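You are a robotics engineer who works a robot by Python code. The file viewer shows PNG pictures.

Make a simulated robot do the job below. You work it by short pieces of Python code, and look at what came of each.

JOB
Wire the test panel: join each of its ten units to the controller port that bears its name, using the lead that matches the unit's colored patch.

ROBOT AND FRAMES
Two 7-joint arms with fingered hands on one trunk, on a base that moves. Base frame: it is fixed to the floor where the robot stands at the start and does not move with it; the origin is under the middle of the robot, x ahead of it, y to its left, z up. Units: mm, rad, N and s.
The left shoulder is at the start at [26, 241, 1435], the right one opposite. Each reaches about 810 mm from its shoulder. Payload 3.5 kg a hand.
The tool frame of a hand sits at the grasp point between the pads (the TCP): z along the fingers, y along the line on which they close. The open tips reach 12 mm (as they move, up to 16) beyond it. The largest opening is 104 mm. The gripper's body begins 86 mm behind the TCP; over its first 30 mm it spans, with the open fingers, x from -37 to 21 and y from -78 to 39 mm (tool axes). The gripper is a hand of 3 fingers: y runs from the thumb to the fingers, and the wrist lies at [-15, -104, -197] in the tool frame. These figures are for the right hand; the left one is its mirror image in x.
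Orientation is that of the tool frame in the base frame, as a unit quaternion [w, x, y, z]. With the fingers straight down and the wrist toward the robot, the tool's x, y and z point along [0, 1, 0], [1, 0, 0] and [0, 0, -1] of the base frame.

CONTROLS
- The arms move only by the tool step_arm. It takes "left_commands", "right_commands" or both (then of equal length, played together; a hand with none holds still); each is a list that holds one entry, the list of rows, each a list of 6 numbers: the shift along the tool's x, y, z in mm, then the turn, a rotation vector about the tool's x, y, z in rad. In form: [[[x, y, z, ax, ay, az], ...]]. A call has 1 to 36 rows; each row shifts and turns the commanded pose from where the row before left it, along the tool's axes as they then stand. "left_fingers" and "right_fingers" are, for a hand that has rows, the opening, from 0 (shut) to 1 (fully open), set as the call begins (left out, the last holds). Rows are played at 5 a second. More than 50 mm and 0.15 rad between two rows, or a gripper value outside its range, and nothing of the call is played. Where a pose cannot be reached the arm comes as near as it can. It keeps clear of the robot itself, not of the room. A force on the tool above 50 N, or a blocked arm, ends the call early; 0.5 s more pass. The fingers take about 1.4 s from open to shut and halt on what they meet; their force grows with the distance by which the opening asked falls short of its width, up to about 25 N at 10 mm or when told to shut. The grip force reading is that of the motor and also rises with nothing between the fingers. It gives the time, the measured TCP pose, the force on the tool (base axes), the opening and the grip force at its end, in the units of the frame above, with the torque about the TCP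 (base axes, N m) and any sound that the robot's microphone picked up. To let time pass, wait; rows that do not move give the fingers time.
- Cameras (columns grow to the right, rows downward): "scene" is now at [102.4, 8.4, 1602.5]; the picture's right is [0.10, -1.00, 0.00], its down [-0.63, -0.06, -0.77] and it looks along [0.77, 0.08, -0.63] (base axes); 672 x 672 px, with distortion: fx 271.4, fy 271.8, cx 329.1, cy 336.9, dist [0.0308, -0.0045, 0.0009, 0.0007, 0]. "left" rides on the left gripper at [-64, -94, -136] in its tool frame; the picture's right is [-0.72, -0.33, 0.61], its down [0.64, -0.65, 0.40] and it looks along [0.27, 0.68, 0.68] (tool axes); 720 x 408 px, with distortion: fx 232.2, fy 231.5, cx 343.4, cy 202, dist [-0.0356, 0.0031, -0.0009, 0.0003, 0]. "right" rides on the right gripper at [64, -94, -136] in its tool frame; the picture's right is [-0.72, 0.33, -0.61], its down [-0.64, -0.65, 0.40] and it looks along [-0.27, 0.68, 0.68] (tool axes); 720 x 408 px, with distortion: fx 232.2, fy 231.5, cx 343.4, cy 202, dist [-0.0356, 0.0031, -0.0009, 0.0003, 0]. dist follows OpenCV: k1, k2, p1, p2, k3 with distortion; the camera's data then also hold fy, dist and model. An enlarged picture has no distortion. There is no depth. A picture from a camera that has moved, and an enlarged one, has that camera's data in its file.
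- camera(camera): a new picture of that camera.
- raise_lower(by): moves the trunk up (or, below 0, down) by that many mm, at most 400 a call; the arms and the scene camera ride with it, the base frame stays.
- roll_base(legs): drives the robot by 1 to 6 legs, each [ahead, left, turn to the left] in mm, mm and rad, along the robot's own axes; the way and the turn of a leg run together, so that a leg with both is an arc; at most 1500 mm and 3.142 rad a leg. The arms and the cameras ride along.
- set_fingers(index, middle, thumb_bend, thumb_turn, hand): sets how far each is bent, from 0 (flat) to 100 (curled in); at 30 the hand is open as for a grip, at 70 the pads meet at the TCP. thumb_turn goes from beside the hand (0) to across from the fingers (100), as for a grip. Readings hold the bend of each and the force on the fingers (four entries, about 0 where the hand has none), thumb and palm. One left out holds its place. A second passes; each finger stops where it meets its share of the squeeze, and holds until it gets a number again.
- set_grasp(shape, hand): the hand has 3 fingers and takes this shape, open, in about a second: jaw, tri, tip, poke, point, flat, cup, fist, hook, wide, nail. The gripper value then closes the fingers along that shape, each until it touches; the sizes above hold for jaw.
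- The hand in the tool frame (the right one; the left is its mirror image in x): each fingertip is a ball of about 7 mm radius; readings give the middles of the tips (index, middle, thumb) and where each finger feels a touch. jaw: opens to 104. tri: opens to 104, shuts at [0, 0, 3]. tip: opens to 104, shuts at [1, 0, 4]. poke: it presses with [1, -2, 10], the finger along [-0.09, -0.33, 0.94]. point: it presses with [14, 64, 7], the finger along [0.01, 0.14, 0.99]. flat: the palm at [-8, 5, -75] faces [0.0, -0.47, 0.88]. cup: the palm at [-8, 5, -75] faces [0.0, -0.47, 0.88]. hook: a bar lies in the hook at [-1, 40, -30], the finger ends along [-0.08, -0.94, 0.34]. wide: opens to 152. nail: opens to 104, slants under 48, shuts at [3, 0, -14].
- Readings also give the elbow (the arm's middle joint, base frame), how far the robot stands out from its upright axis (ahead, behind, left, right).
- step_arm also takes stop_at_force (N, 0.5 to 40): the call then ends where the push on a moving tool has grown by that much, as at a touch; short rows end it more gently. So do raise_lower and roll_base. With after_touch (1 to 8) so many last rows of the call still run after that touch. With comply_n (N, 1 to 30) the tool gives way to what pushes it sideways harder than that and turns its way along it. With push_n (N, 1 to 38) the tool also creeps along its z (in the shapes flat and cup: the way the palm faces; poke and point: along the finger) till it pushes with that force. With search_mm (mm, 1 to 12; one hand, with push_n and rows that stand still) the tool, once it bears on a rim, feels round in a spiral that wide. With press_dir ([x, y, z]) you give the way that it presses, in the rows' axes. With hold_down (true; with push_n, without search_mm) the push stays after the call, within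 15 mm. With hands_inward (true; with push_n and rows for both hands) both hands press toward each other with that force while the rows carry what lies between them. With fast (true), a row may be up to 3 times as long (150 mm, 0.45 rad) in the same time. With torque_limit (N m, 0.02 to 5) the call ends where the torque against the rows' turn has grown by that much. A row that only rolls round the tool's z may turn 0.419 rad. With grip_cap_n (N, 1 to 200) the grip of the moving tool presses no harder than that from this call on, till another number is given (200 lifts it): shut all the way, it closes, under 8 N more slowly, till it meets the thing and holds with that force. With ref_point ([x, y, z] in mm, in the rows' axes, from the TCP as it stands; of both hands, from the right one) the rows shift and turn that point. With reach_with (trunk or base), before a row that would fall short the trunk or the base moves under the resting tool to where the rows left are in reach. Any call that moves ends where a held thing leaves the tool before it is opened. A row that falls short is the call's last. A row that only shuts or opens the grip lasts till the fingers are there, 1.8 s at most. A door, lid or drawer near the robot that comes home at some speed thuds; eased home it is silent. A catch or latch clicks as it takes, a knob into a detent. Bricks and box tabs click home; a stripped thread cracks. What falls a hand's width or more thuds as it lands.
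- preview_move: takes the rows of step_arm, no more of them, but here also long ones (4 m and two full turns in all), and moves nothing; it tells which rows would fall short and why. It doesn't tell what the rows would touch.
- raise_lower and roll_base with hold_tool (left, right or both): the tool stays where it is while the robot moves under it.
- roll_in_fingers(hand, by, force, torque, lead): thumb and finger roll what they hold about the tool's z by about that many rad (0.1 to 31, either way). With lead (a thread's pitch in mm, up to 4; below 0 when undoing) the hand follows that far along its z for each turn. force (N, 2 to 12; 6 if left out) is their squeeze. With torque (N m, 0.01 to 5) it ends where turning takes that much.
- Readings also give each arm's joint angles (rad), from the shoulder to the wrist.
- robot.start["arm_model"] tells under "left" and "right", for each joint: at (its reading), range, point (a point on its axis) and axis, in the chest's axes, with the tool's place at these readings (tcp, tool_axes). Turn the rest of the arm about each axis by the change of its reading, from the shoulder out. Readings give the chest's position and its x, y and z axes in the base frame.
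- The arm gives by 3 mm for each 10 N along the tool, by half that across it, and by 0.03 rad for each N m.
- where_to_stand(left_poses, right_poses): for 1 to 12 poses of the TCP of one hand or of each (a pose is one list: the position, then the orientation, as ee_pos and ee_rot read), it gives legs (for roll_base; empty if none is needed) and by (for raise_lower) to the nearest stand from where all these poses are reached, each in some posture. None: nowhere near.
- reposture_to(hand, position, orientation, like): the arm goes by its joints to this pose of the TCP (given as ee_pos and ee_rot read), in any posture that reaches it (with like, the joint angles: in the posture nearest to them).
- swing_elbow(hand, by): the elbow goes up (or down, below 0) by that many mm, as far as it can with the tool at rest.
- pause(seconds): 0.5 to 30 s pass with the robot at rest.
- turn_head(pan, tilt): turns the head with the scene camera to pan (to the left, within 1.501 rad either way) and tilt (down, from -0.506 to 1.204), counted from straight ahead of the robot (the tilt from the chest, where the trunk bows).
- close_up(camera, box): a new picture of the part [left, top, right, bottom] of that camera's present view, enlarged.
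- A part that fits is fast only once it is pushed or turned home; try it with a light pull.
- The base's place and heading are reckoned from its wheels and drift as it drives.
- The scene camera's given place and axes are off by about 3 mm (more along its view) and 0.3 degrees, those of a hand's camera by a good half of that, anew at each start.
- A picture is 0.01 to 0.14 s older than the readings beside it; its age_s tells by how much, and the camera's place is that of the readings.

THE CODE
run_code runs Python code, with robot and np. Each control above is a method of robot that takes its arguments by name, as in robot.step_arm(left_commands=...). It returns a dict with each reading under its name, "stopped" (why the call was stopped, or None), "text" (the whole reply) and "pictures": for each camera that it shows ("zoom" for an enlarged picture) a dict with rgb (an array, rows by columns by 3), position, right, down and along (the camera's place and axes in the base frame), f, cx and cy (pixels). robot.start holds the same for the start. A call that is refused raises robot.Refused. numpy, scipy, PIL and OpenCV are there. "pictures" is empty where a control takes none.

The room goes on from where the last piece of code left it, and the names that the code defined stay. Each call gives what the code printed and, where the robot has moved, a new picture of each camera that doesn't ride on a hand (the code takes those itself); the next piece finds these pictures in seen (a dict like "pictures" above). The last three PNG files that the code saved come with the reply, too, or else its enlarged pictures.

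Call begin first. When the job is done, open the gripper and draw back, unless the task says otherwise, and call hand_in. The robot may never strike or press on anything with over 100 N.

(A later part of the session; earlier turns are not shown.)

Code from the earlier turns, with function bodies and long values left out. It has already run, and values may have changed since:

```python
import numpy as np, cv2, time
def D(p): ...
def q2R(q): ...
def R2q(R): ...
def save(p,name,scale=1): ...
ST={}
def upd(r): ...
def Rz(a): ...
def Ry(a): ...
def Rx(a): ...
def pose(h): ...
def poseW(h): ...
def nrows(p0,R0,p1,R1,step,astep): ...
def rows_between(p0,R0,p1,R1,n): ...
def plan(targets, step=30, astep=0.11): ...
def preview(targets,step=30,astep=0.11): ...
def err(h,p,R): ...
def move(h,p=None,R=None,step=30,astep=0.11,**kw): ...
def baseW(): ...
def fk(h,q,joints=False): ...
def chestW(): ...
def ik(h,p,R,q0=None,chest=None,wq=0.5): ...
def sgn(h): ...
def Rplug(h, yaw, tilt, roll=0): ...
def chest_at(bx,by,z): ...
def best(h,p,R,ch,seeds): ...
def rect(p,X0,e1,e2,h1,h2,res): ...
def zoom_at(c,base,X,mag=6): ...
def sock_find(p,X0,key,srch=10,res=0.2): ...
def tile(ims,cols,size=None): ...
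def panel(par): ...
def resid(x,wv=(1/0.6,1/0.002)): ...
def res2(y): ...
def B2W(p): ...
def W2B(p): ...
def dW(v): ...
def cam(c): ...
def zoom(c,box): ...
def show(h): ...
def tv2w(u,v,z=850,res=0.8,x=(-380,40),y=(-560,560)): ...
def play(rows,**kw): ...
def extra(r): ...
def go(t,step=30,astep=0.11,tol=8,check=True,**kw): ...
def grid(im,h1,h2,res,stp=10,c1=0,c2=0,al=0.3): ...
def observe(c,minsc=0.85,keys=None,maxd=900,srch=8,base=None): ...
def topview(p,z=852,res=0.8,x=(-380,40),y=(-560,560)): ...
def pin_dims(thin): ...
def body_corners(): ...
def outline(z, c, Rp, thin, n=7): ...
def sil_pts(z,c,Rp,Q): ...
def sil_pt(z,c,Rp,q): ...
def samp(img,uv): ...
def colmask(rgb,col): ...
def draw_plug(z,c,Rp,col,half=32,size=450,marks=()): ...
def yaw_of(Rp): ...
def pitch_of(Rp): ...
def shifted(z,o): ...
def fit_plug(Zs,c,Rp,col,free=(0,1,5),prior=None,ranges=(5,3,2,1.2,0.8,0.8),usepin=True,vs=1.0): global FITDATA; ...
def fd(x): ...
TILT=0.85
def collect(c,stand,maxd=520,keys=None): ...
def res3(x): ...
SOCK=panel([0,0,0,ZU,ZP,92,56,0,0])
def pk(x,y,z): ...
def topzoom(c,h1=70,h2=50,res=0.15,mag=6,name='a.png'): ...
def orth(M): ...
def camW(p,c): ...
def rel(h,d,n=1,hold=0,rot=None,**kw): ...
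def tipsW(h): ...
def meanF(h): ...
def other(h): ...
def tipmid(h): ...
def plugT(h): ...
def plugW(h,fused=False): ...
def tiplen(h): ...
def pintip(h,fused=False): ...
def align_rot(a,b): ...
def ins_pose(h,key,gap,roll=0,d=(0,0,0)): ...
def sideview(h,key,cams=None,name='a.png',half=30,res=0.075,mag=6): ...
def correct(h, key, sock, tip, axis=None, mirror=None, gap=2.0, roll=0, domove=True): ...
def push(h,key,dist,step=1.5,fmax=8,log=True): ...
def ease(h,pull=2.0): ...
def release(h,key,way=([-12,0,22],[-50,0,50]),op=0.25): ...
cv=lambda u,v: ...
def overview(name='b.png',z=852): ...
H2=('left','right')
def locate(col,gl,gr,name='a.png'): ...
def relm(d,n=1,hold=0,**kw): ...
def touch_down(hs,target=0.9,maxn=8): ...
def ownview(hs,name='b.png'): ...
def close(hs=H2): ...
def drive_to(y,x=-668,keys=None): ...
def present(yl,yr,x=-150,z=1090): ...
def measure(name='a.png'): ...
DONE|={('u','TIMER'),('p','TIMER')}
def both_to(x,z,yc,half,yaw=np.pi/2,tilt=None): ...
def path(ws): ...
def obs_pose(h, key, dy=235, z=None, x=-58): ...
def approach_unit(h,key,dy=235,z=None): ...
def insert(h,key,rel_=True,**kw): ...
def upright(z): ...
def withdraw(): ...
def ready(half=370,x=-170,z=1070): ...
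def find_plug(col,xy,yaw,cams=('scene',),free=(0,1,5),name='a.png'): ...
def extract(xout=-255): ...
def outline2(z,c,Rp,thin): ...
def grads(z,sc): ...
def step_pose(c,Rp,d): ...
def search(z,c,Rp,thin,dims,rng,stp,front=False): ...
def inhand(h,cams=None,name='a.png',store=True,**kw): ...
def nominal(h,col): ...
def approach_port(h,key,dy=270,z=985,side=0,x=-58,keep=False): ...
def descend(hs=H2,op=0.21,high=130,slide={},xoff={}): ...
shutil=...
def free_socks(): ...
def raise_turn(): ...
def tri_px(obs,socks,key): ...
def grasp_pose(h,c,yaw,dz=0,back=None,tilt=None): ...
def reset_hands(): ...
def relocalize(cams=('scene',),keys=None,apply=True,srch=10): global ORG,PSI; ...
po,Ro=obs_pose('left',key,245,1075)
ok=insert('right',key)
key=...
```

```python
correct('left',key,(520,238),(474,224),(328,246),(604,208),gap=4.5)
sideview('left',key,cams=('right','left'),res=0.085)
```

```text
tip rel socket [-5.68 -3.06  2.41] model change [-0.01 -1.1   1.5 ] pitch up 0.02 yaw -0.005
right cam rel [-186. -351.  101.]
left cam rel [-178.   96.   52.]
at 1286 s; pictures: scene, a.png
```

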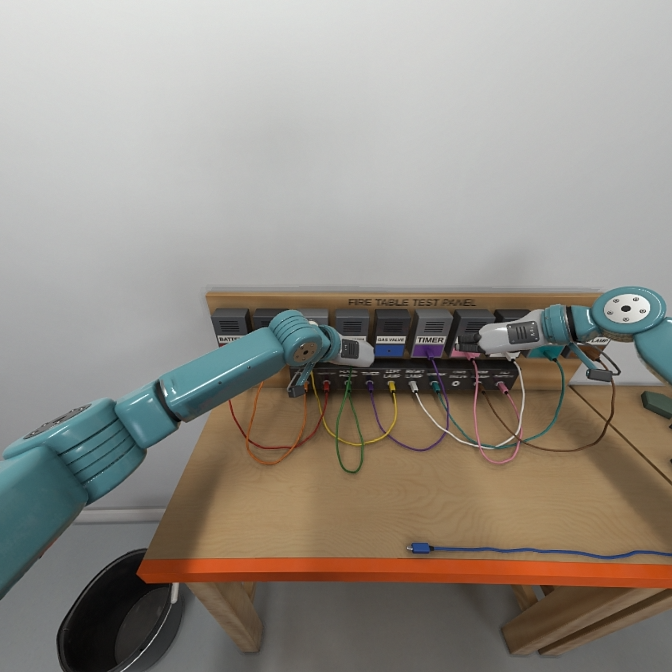

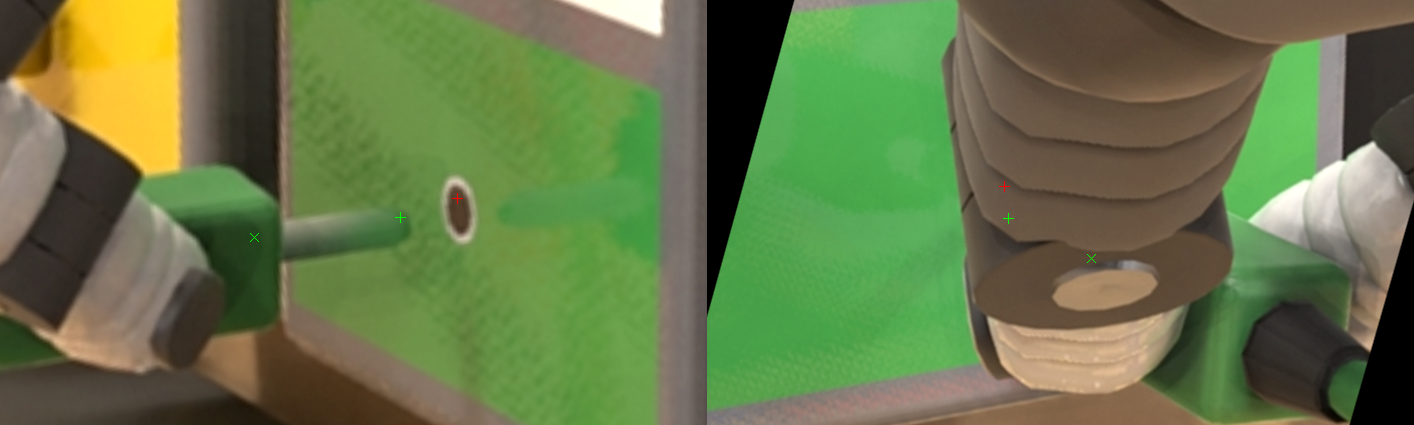

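```python
correct('left',key,(459,210),(412,225),(283,241.5),(502,212))
ok=insert('left',key)
if ok:
    withdraw(); ready(); reset_hands(); drive_to(-210,x=-800); overview()
    locate('blue',(-334,37),(-334,-456),name='c.png')
```

```text
tip rel socket [-4.51  0.48 -0.88] model change [-0.07 -1.52  0.73] pitch up -0.001 yaw 0.004
NOTE ['heard: snap']
-1.6:-0 0.8:0 1.8:0 3.2:0 3.1:2 3.5:2 4.8:4 7.0:3 7.2:4 8.9:4 9.5:6 10.1:7 11.0:9 11.5:11 14.4:8 15.3:10 15.1:12 15.1:15 last F [-15.0, 2.0, -0.5] snap True
eased: F [ 1.9 -0.5 -0.7]
tip depth under pull [12.6 -1.3  0.8]
right cam rel [-186. -351.  102.]
left cam rel [-209.   97.  104.]
left elbow lowered 1074.3 [ 0.5   0.91  0.1   1.96  1.33 -1.44 -1.09]
right elbow lowered 1082.5 [ 0.48  0.96  0.1   1.94  1.36 -1.39 -1.11]
[[0.2, 19.2, 4.1], [8.9, -2.5, -46.8], [0.0, -19.8, 2.8]] [61.0, 93.0, 61.0, 100.0]
[[0.0, 18.2, 4.4], [-9.0, -4.4, -47.5], [0.1, -20.1, 3.2]] [60.0, 93.0, 61.0, 100.0]
reloc n 2 shift [-1.78  0.99] turn 0.0003 rms 0.14
base [-797.185 -207.038   -0.002]
blue c [-334.9   36.1  855.4] yaw 1.572 [(72, 86, [-0.0, -0.0])]
blue c [-334.6 -455.8  855.4] yaw -1.561 [(67, 85, [0.0, -0.0])]
at 1331 s; pictures: scene, a.png, b.png, c.png
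```

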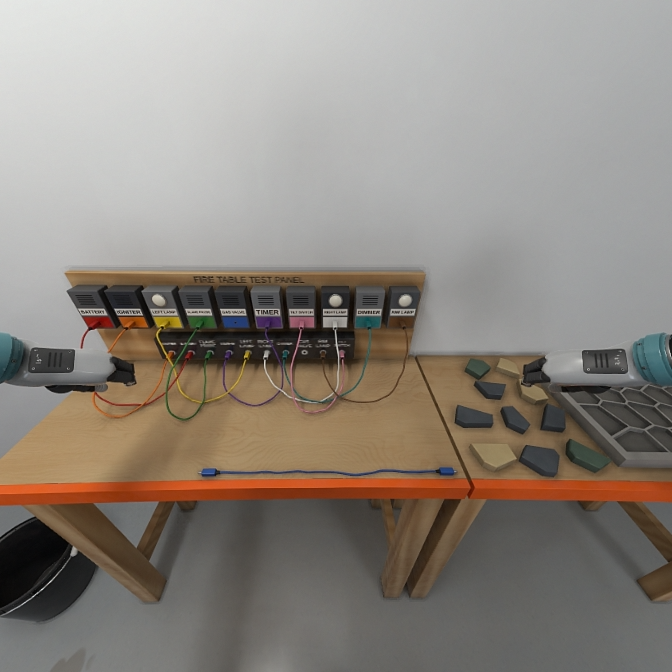

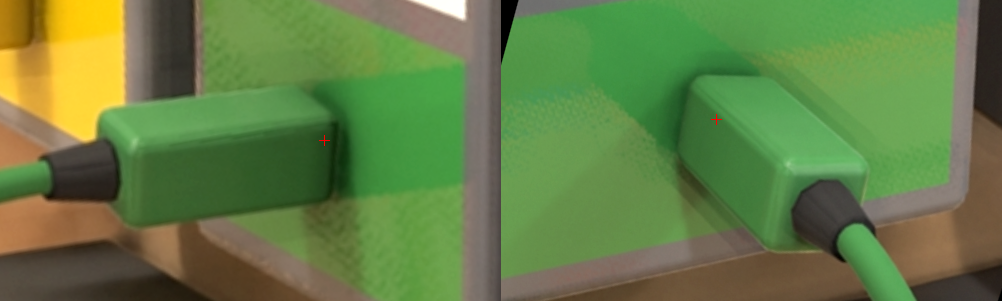

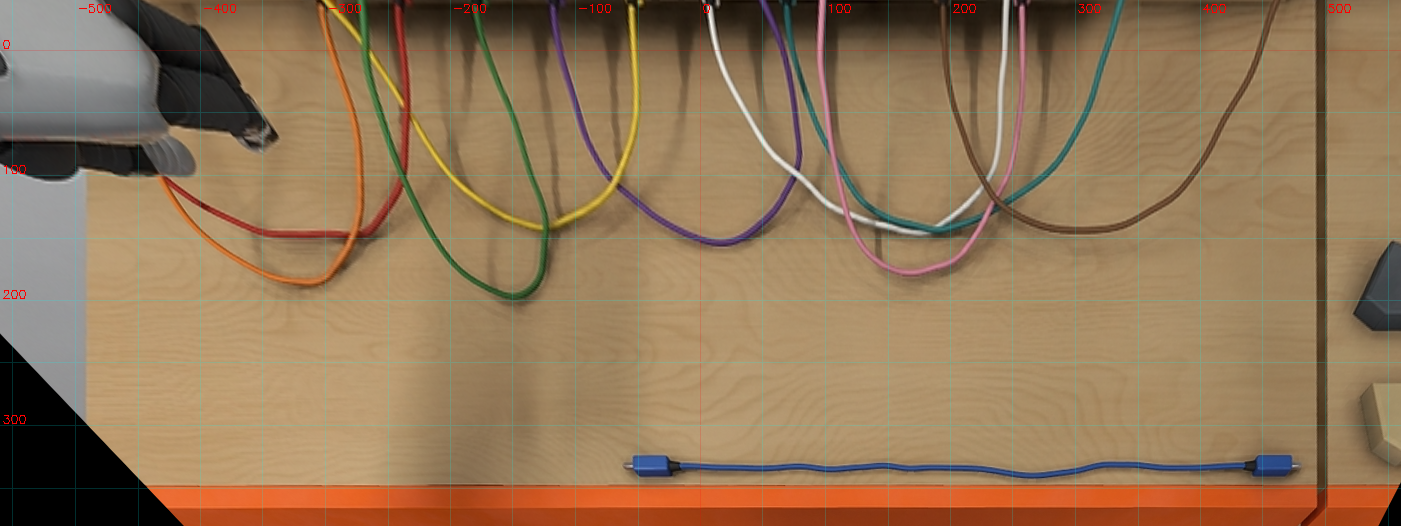

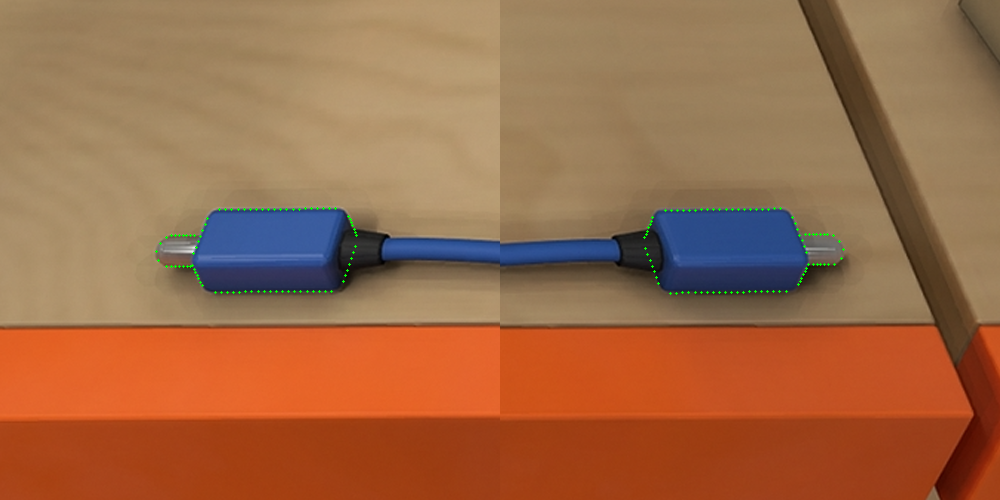

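```python
descend(op=0.21,high=100)
for h in H2: print(ST[h+'_fingertips'])
```

```text
left touch [[-317.3, 30.1, 857.4], [-355.2, 29.6, 858.2]] [-0.3 -0.4  1.9]
right touch [[-319.2, -455.5, 858.4], [-355.3, -454.5, 858.9]] [0.3 0.3 1.6]
left q [ 0.39  0.23 -0.75  1.8  -0.66 -1.74  0.27] elbow [-634.   86.  954.]
right q [ 0.35  0.22 -0.68  1.82 -0.69 -1.68  0.21] elbow [-649. -492.  949.]
[[-0.4, 17.7, 3.9], [8.9, -4.0, -47.4], [-0.2, -20.2, 2.9]]
[[-0.1, 17.2, 3.7], [-9.0, -4.4, -47.5], [0.4, -18.9, 2.5]]
at 1345 s; pictures: scene, b.png
```

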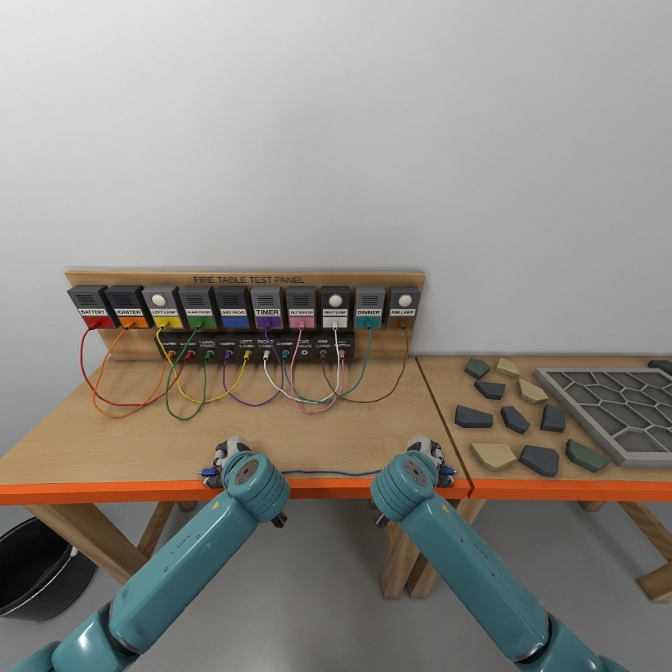

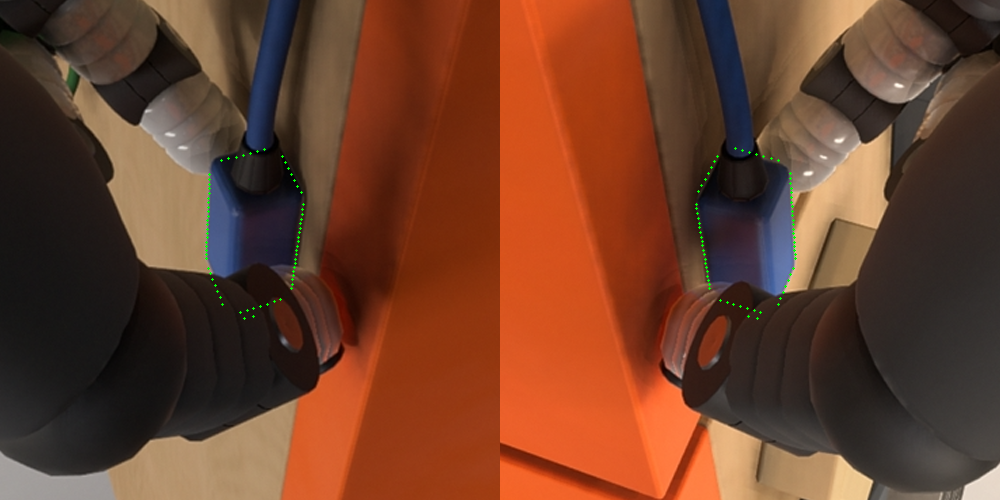

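```python
close(); extract(xout=-330); raise_turn(); drive_to(-45); measure('c.png')
key=('u','GAS VALVE'); approach_unit('left',key,dy=240,z=1075)
```

```text
left open 6.6 grip 25.2 [-1.0, 8.7, 4.4] [1.1, -11.0, 2.0] [ 0.6 -0.1  3.2]
right open 6.8 grip 24.7 [1.4, 9.6, 4.2] [-1.2, -10.9, 2.4] [ 0.8 -0.1  3.2]
left open 8.4 grip 11.6 F [-0.5  1.  -0.7]
right open 7.1 grip 11.4 F [-0.3 -0.4  0.4]
reloc n 1 shift [1.06 0.65] turn -0.0 rms 0.0
base [-669.408  -42.076   -0.   ]
left blue from tips (along,left,up) [ 3.4  0.  -3.5] rot(roll,pitchdown,yaw) [ 0.   -0.02  0.03] scores 0.65 0.61
right blue from tips (along,left,up) [ 1.2  1.4 -2.4] rot(roll,pitchdown,yaw) [-0.05   0.001 -0.03 ] scores 0.62 0.59
q [ 1.1   0.52 -0.93  1.56  1.09 -0.85 -1.1 ]
right cam rel [-186. -348.  103.]
at 1365 s; pictures: scene, c.png, a.png
```

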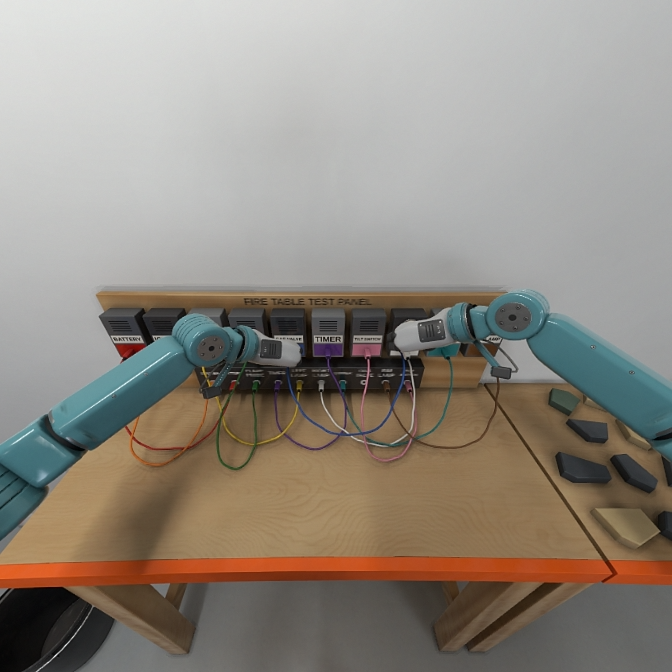

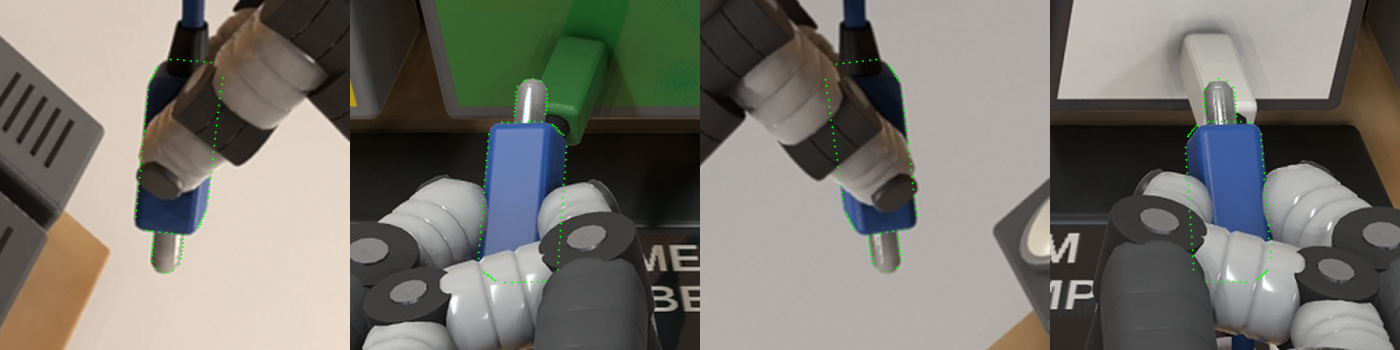

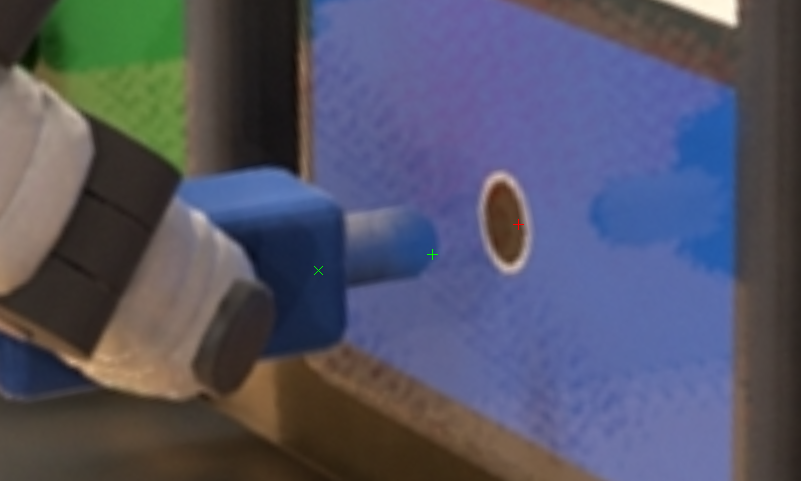

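```python
correct('left',key,(505,222),(439,240),(347,253.5),(594,213))
ok=insert('left',key)
if ok:
    shutil.copy('a.png','c.png')
    key=('p','GAS VALVE'); approach_port('right',key,z=1068,dy=290,side=-26)
```

```text
tip rel socket [-6.93 -2.03  0.03] model change [ 1.37 -0.13  0.9 ] pitch up 0.029 yaw -0.003
-0.6:0 0.6:0 3.3:0 3.2:1 3.1:2 3.8:5 6.2:5 5.9:6 6.8:8 7.1:9 6.8:10 6.9:12 7.8:13 7.9:17 10.9:17 last F [-17.4, 0.2, 1.4] snap False
right cam rel [-187. -349.  104.]
at 1378 s; pictures: scene, a.png
```

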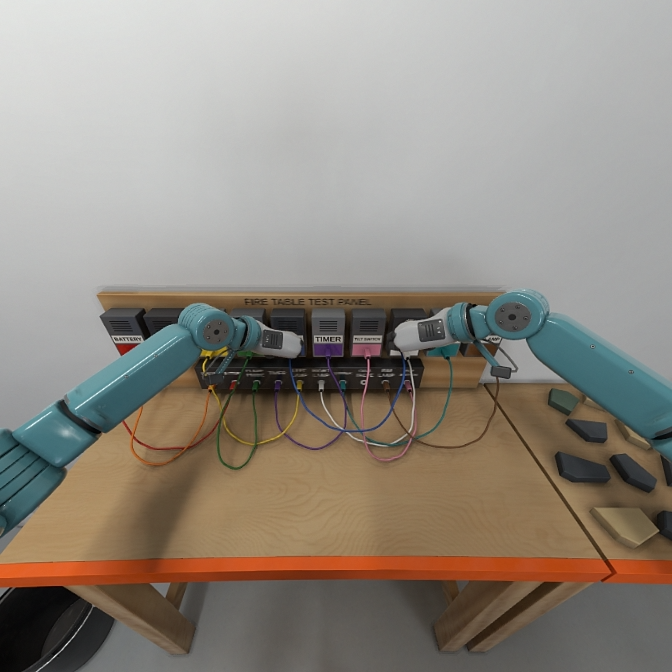

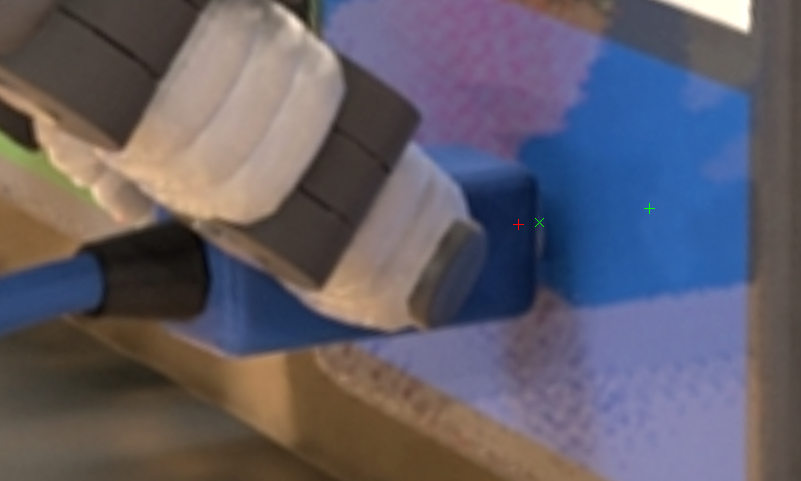

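```python
r=upd(robot.pause(seconds=0.6)); print(extra(r),meanF('left'),(pintip('left')-SOCK[key]).round(1),ST['left_fingertips'])
for i in range(4):
    r=rel('left',[1.0,0,0],hold=2); f=meanF('left'); print(f.round(1),(pintip('left')-SOCK[key]).round(1))
    if -f[0]>19.5: break
sideview('left',key,cams=('right','left'),res=0.085)
```

```text
[] [-13.994   1.089   1.31 ] [11.  -2.7  0.8] [[-1.5, 6.7, 4.1], [7.1, -2.2, -57.8], [-3.6, -9.0, 2.4]]
NOTE ['heard: snap']
[-14.1   0.9   1.1] [11.8 -1.7 -0.2]
[-15.2   1.4   1. ] [12.  -1.9 -0.3]
[-16.9   2.4   1.1] [12.5 -2.1  0.1]
[-18.8   2.    0. ] [13.1 -1.   0.1]
right cam rel [-188. -349.  104.]
left cam rel [-152.   96.   59.]
at 1382 s; pictures: scene, a.png
```

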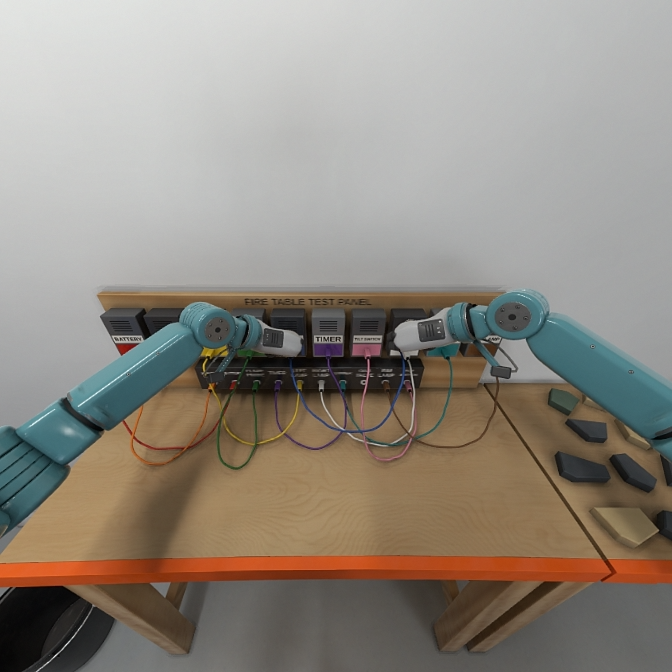

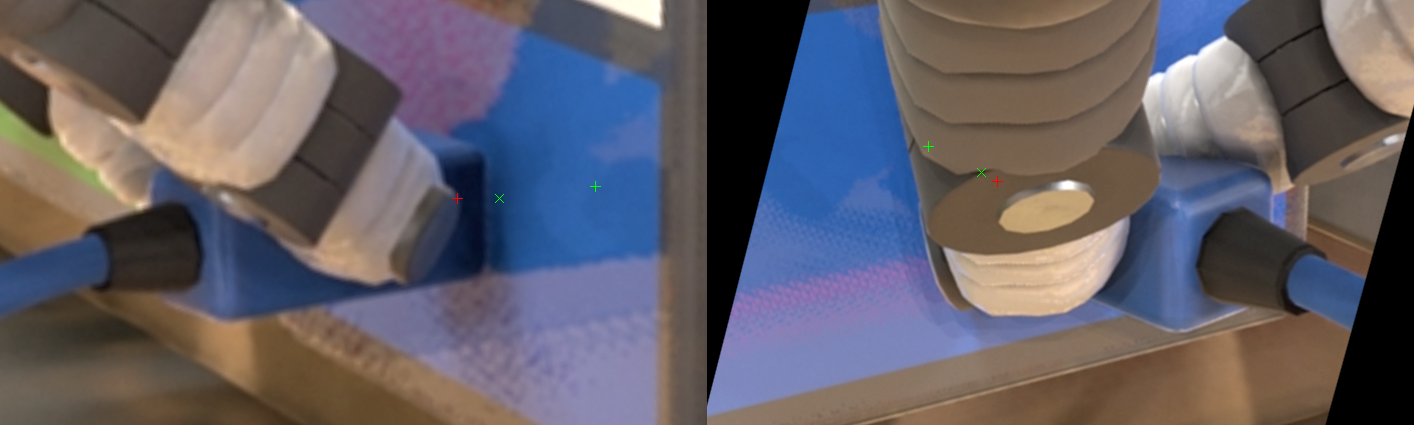

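```python
release('left',key); DONE.add(key); ims=sideview('left',key,cams=('right','left'),name=None,res=0.12); save(tile(ims,2),'c.png')
key=('p','GAS VALVE'); approach_port('right',key,z=1068,dy=290,side=-26)
```

```text
eased: F [ 2.5 -0.  -0.1]
tip depth under pull [ 9.7  0.5 -0.9]
right cam rel [-185. -349.  103.]
left cam rel [-207.   97.  108.]
q [ 1.    0.52 -1.06  1.4   1.13 -0.57 -1.26]
left cam rel [-189.  404.  199.]
at 1414 s; pictures: scene, c.png, a.png, b.png
```

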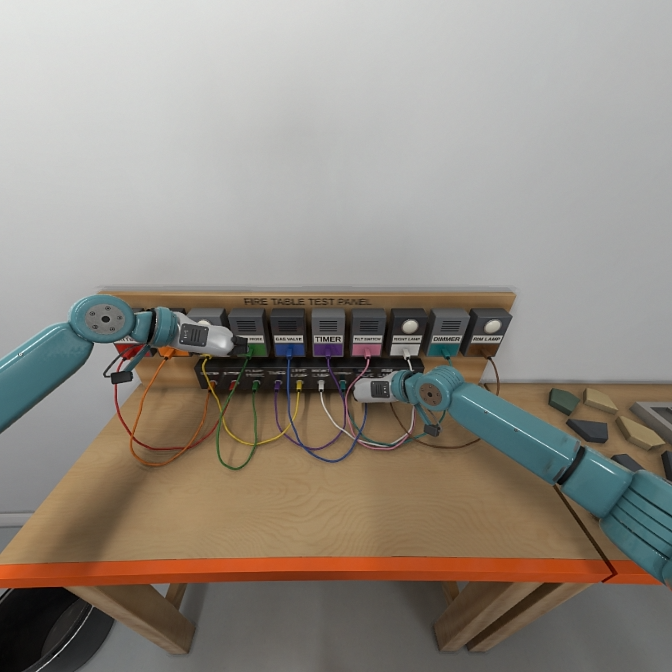

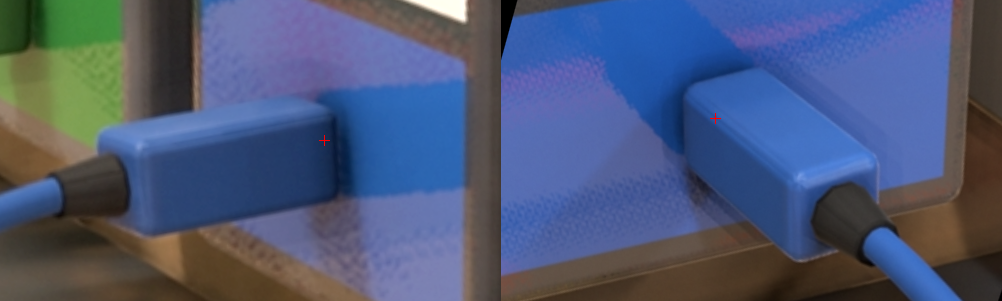

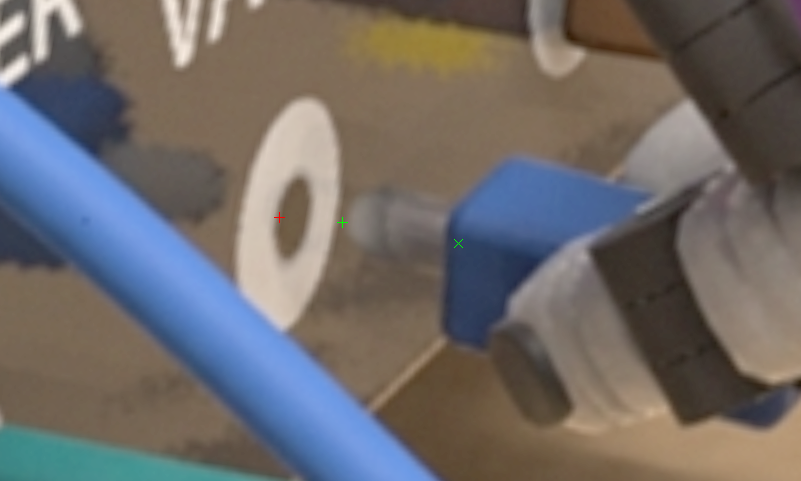

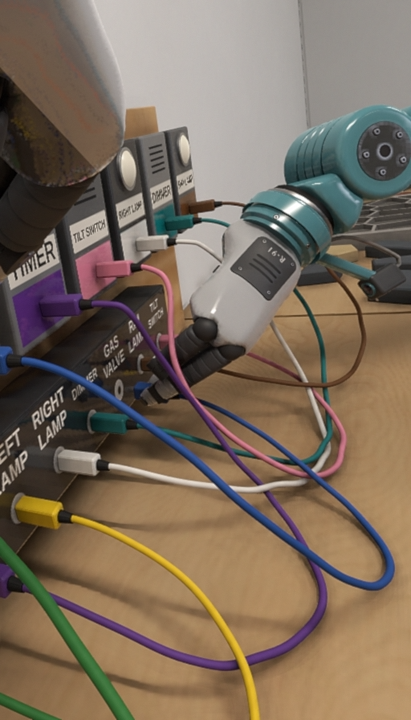

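```python
correct('right',key,(289,215),(347,216),(445,240),(227,188),gap=4.5)
sideview('right',key,cams=('left','right'),res=0.085)
```

```text
tip rel socket [-5.01  0.5   1.2 ] model change [0.3  0.31 0.49] pitch up 0.069 yaw -0.002
left cam rel [-189.  404.  199.]
right cam rel [-168.  -94.   60.]
at 1415 s; pictures: scene, a.png
```

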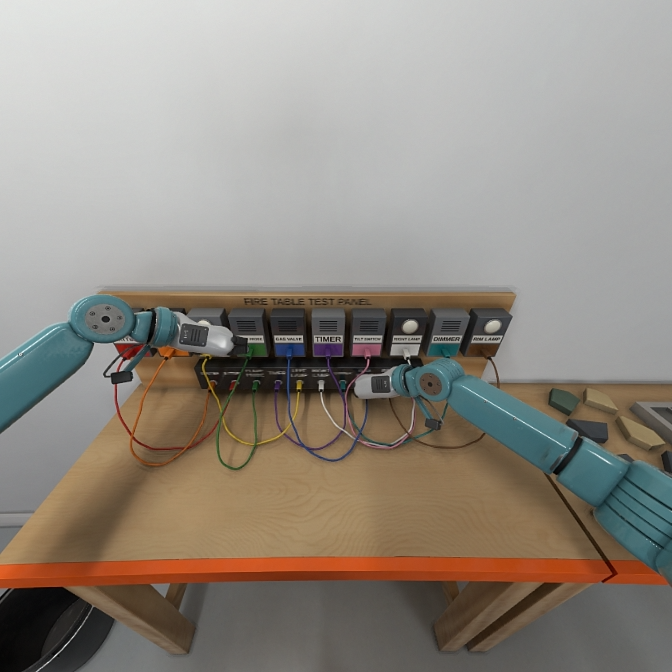

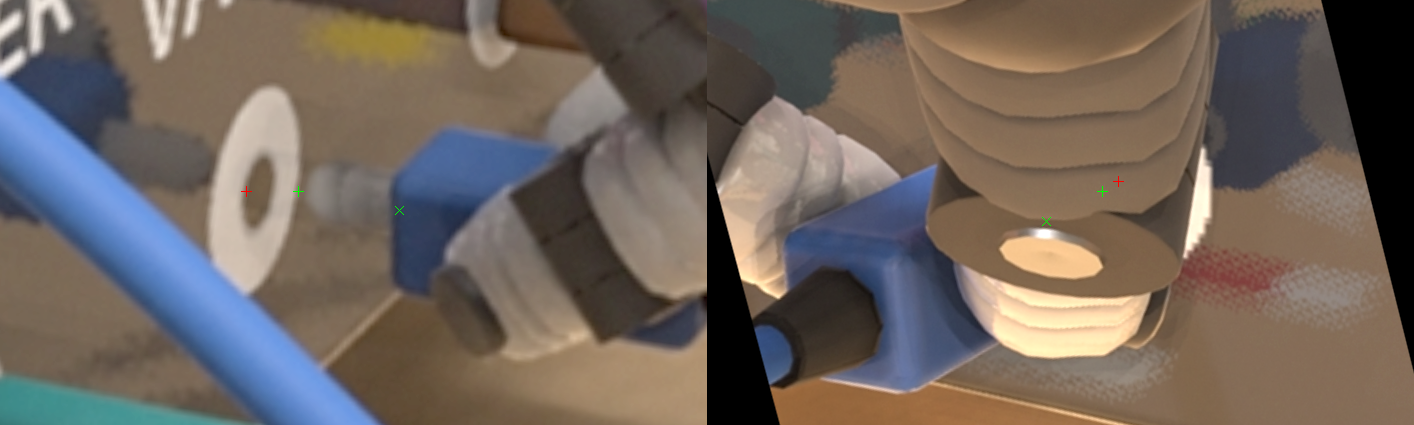

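```python
correct('right',key,(254,190),(306,188),(390,204.5),(215,168))
ok=insert('right',key)
if ok:
    withdraw(); ready(); drive_to(0,keys=[('u','TIMER')]) if False else None
    s=cam('scene'); save(zoom_at('scene',s,[-60,0,950],1.6),'b.png',1.5)
```

```text
tip rel socket [-4.31 -1.2   0.6 ] model change [ 0.08 -0.24  0.13] pitch up 0.015 yaw -0.003
NOTE ['heard: snap']
0.0:0 -0.2:0 0.3:1 0.4:2 2.7:3 2.8:5 3.6:6 5.3:8 6.0:9 5.9:11 9.3:8 11.4:9 11.7:11 10.9:14 last F [-13.6, -1.5, 1.1] snap True
eased: F [ 2.   0.5 -0.5]
tip depth under pull [ 7.4  0.7 -0.3]
left cam rel [-188.  404.  199.]
right cam rel [-202.  -95.  109.]
left elbow lowered 1076.9 [ 0.49  0.93  0.1   1.94  1.35 -1.41 -1.11]
right elbow lowered 1077.2 [ 0.51  0.92  0.09  1.94  1.34 -1.43 -1.1 ]
at 1447 s; pictures: scene, a.png, b.png
```

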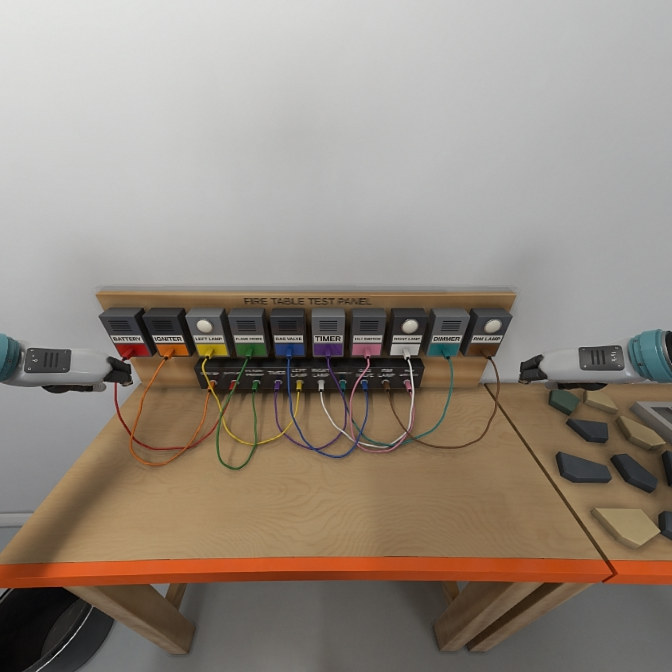

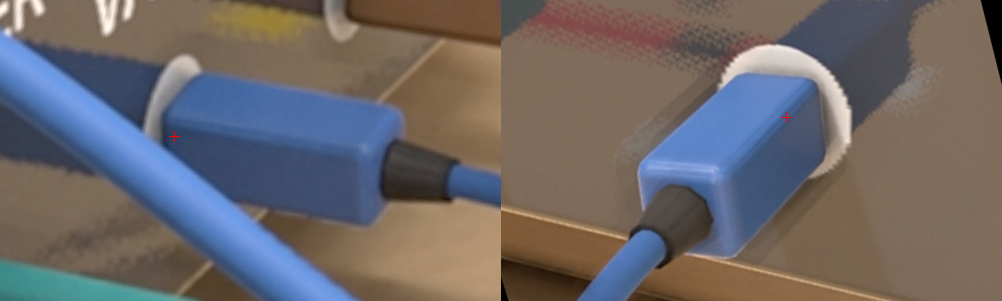

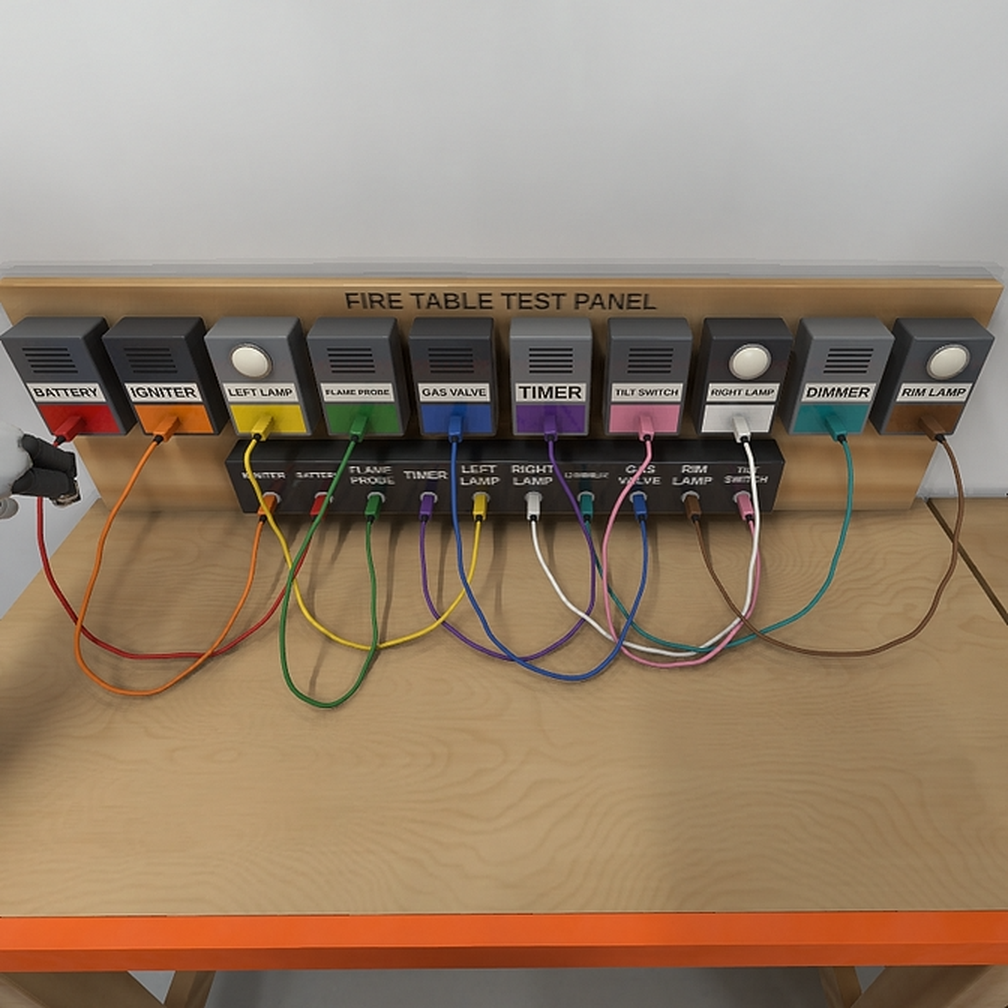

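```python
def inspect(h,keys,res=0.11):
    b=cam(h); ims=[]
    for k in keys:
        S=SOCK[k]; z=zoom_at(h,b,S+[-12,0,0],6)
        if z is None: ims.append(np.zeros((255,437,3),np.uint8)); continue
        v=S-z['position']; d=np.linalg.norm(v); v/=d; e1=np.cross(v,[0,0,1.]); e1/=np.linalg.norm(e1); e2=np.cross(v,e1)
        im=rect(z,S+[-11,0,0],e1,e2,24,14,res).copy(); cv2.putText(im,'%s %s %d'%(k[0],k[1],d),(3,14),0,0.5,(0,255,0),1); ims.append(im)
    return ims
def look_pose(h,y): return (np.array([-45,y,1085.]),Rplug(h,0,0.55))
order=sorted(SOCK,key=lambda k:-SOCK[k][1])
go({'left':[([-130,200,1100],Rplug('left',0,0.55)),look_pose('left',170)]},step=15,stop_at_force=4); upd(robot.pause(seconds=0.5))
I1=inspect('left',[k for k in order if -145<SOCK[k][1]<0])
go({'left':[look_pose('left',0)]},step=15,stop_at_force=4); upd(robot.pause(seconds=0.5))
I1+=inspect('left',[k for k in order if SOCK[k][1]<-145])
save(tile(I1,3),'a.png')
go({'left':[([-130,0,1100],Rplug('left',0,0.55))]},step=15); ready()
b=baseW(); r=upd(robot.roll_base(legs=[[0,160,0]]))
go({'right':[([-130,-170,1100],Rplug('right',0,0.55)),look_pose('right',-170)]},step=15,stop_at_force=4); upd(robot.pause(seconds=0.5))
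I2=inspect('right',[k for k in order[::-1] if 0<SOCK[k][1]<145])
go({'right':[look_pose('right',70)]},step=15,stop_at_force=4); upd(robot.pause(seconds=0.5))
I2+=inspect('right',[k for k in order[::-1] if SOCK[k][1]>145])
save(tile(I2,3),'b.png')
```

```text
at 1490 s; pictures: scene, a.png, b.png
```

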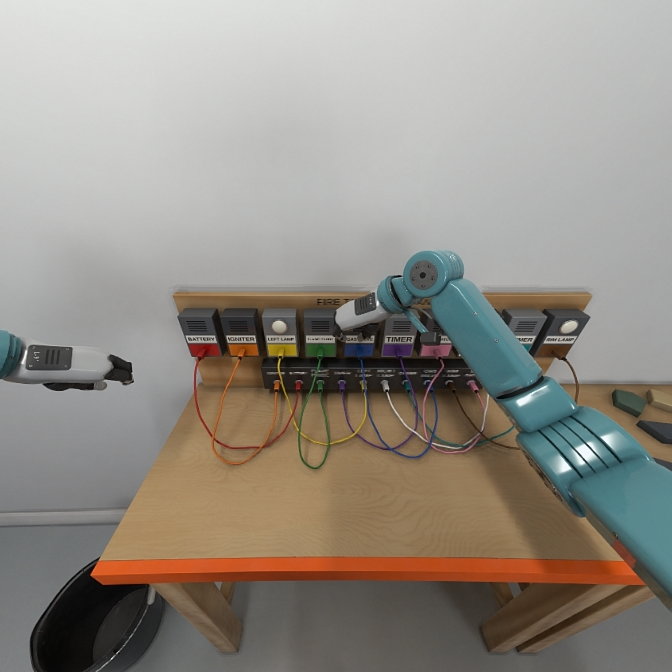

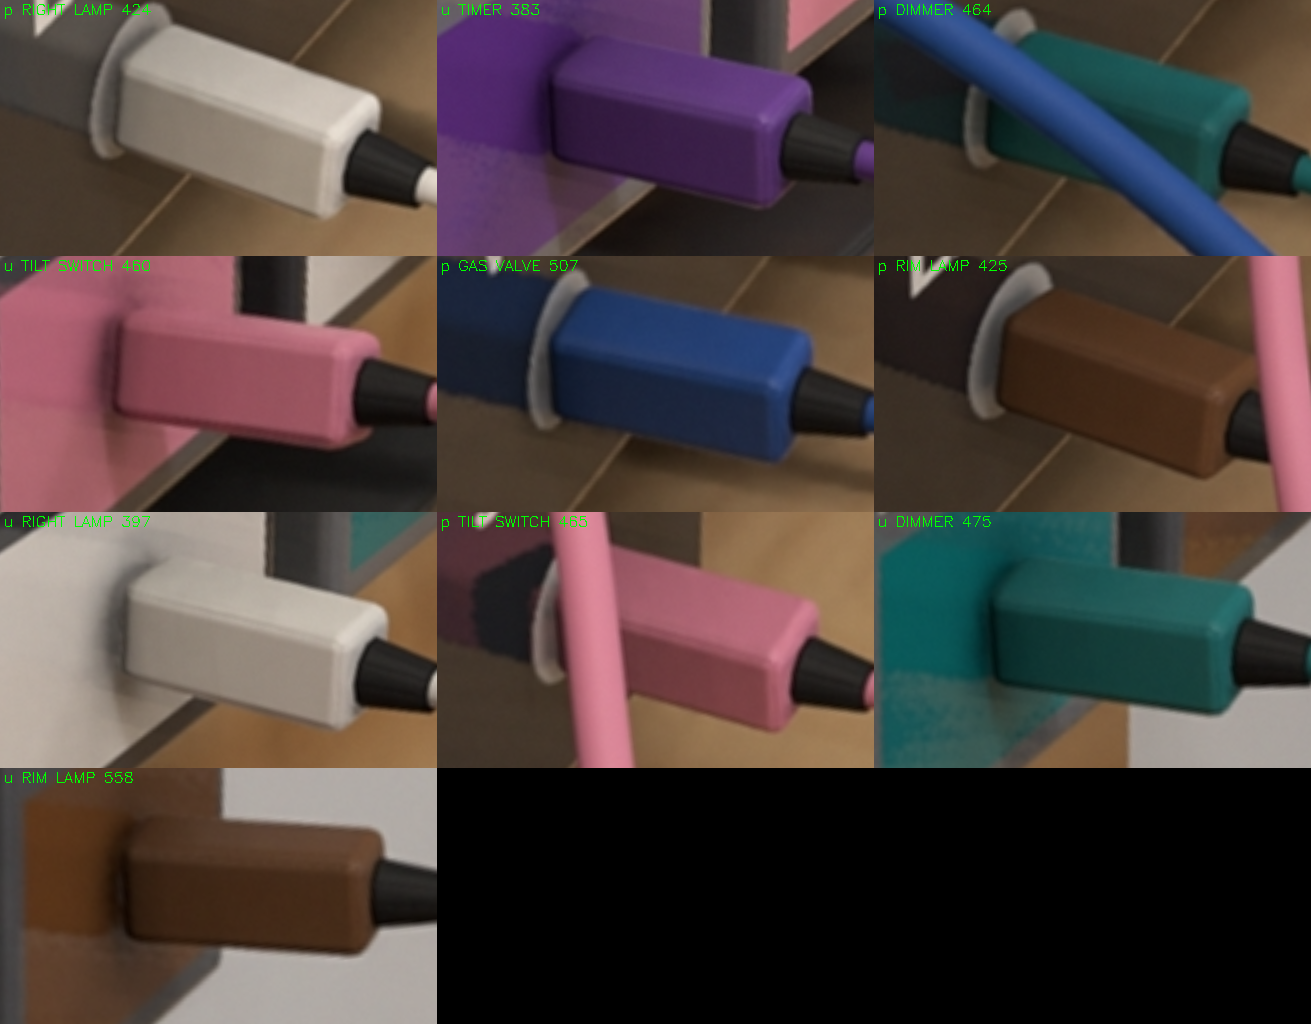

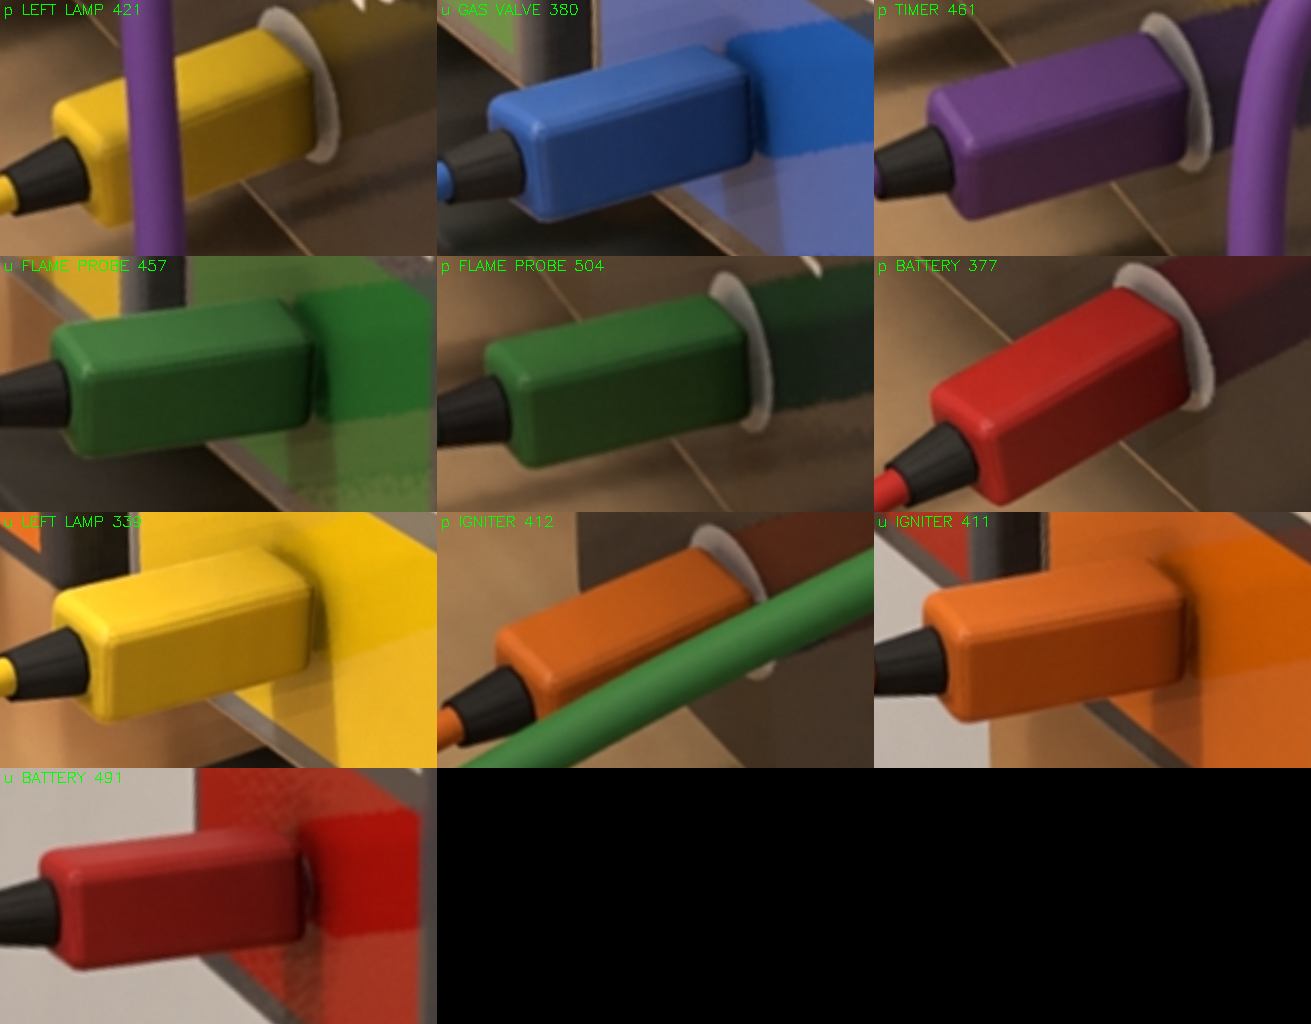

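```python
go({'right':[([-130,70,1100],Rplug('right',0,0.55))]},step=15,stop_at_force=4)
ready()
for h in H2: print(h, poseW(h) if callable(poseW) else None)
import inspect as _i
```

```text
left (array([-170.44 ,  493.563, 1070.7  ]), array([[ 0.788,  0.29 ,  0.543],
       [ 0.238, -0.957,  0.166],
       [ 0.568, -0.002, -0.823]]))
right (array([-169.416, -246.709, 1072.4  ]), array([[-0.788,  0.292,  0.543],
       [ 0.24 ,  0.956, -0.166],
       [-0.568, -0.001, -0.823]]))
at 1497 s; pictures: scene
```

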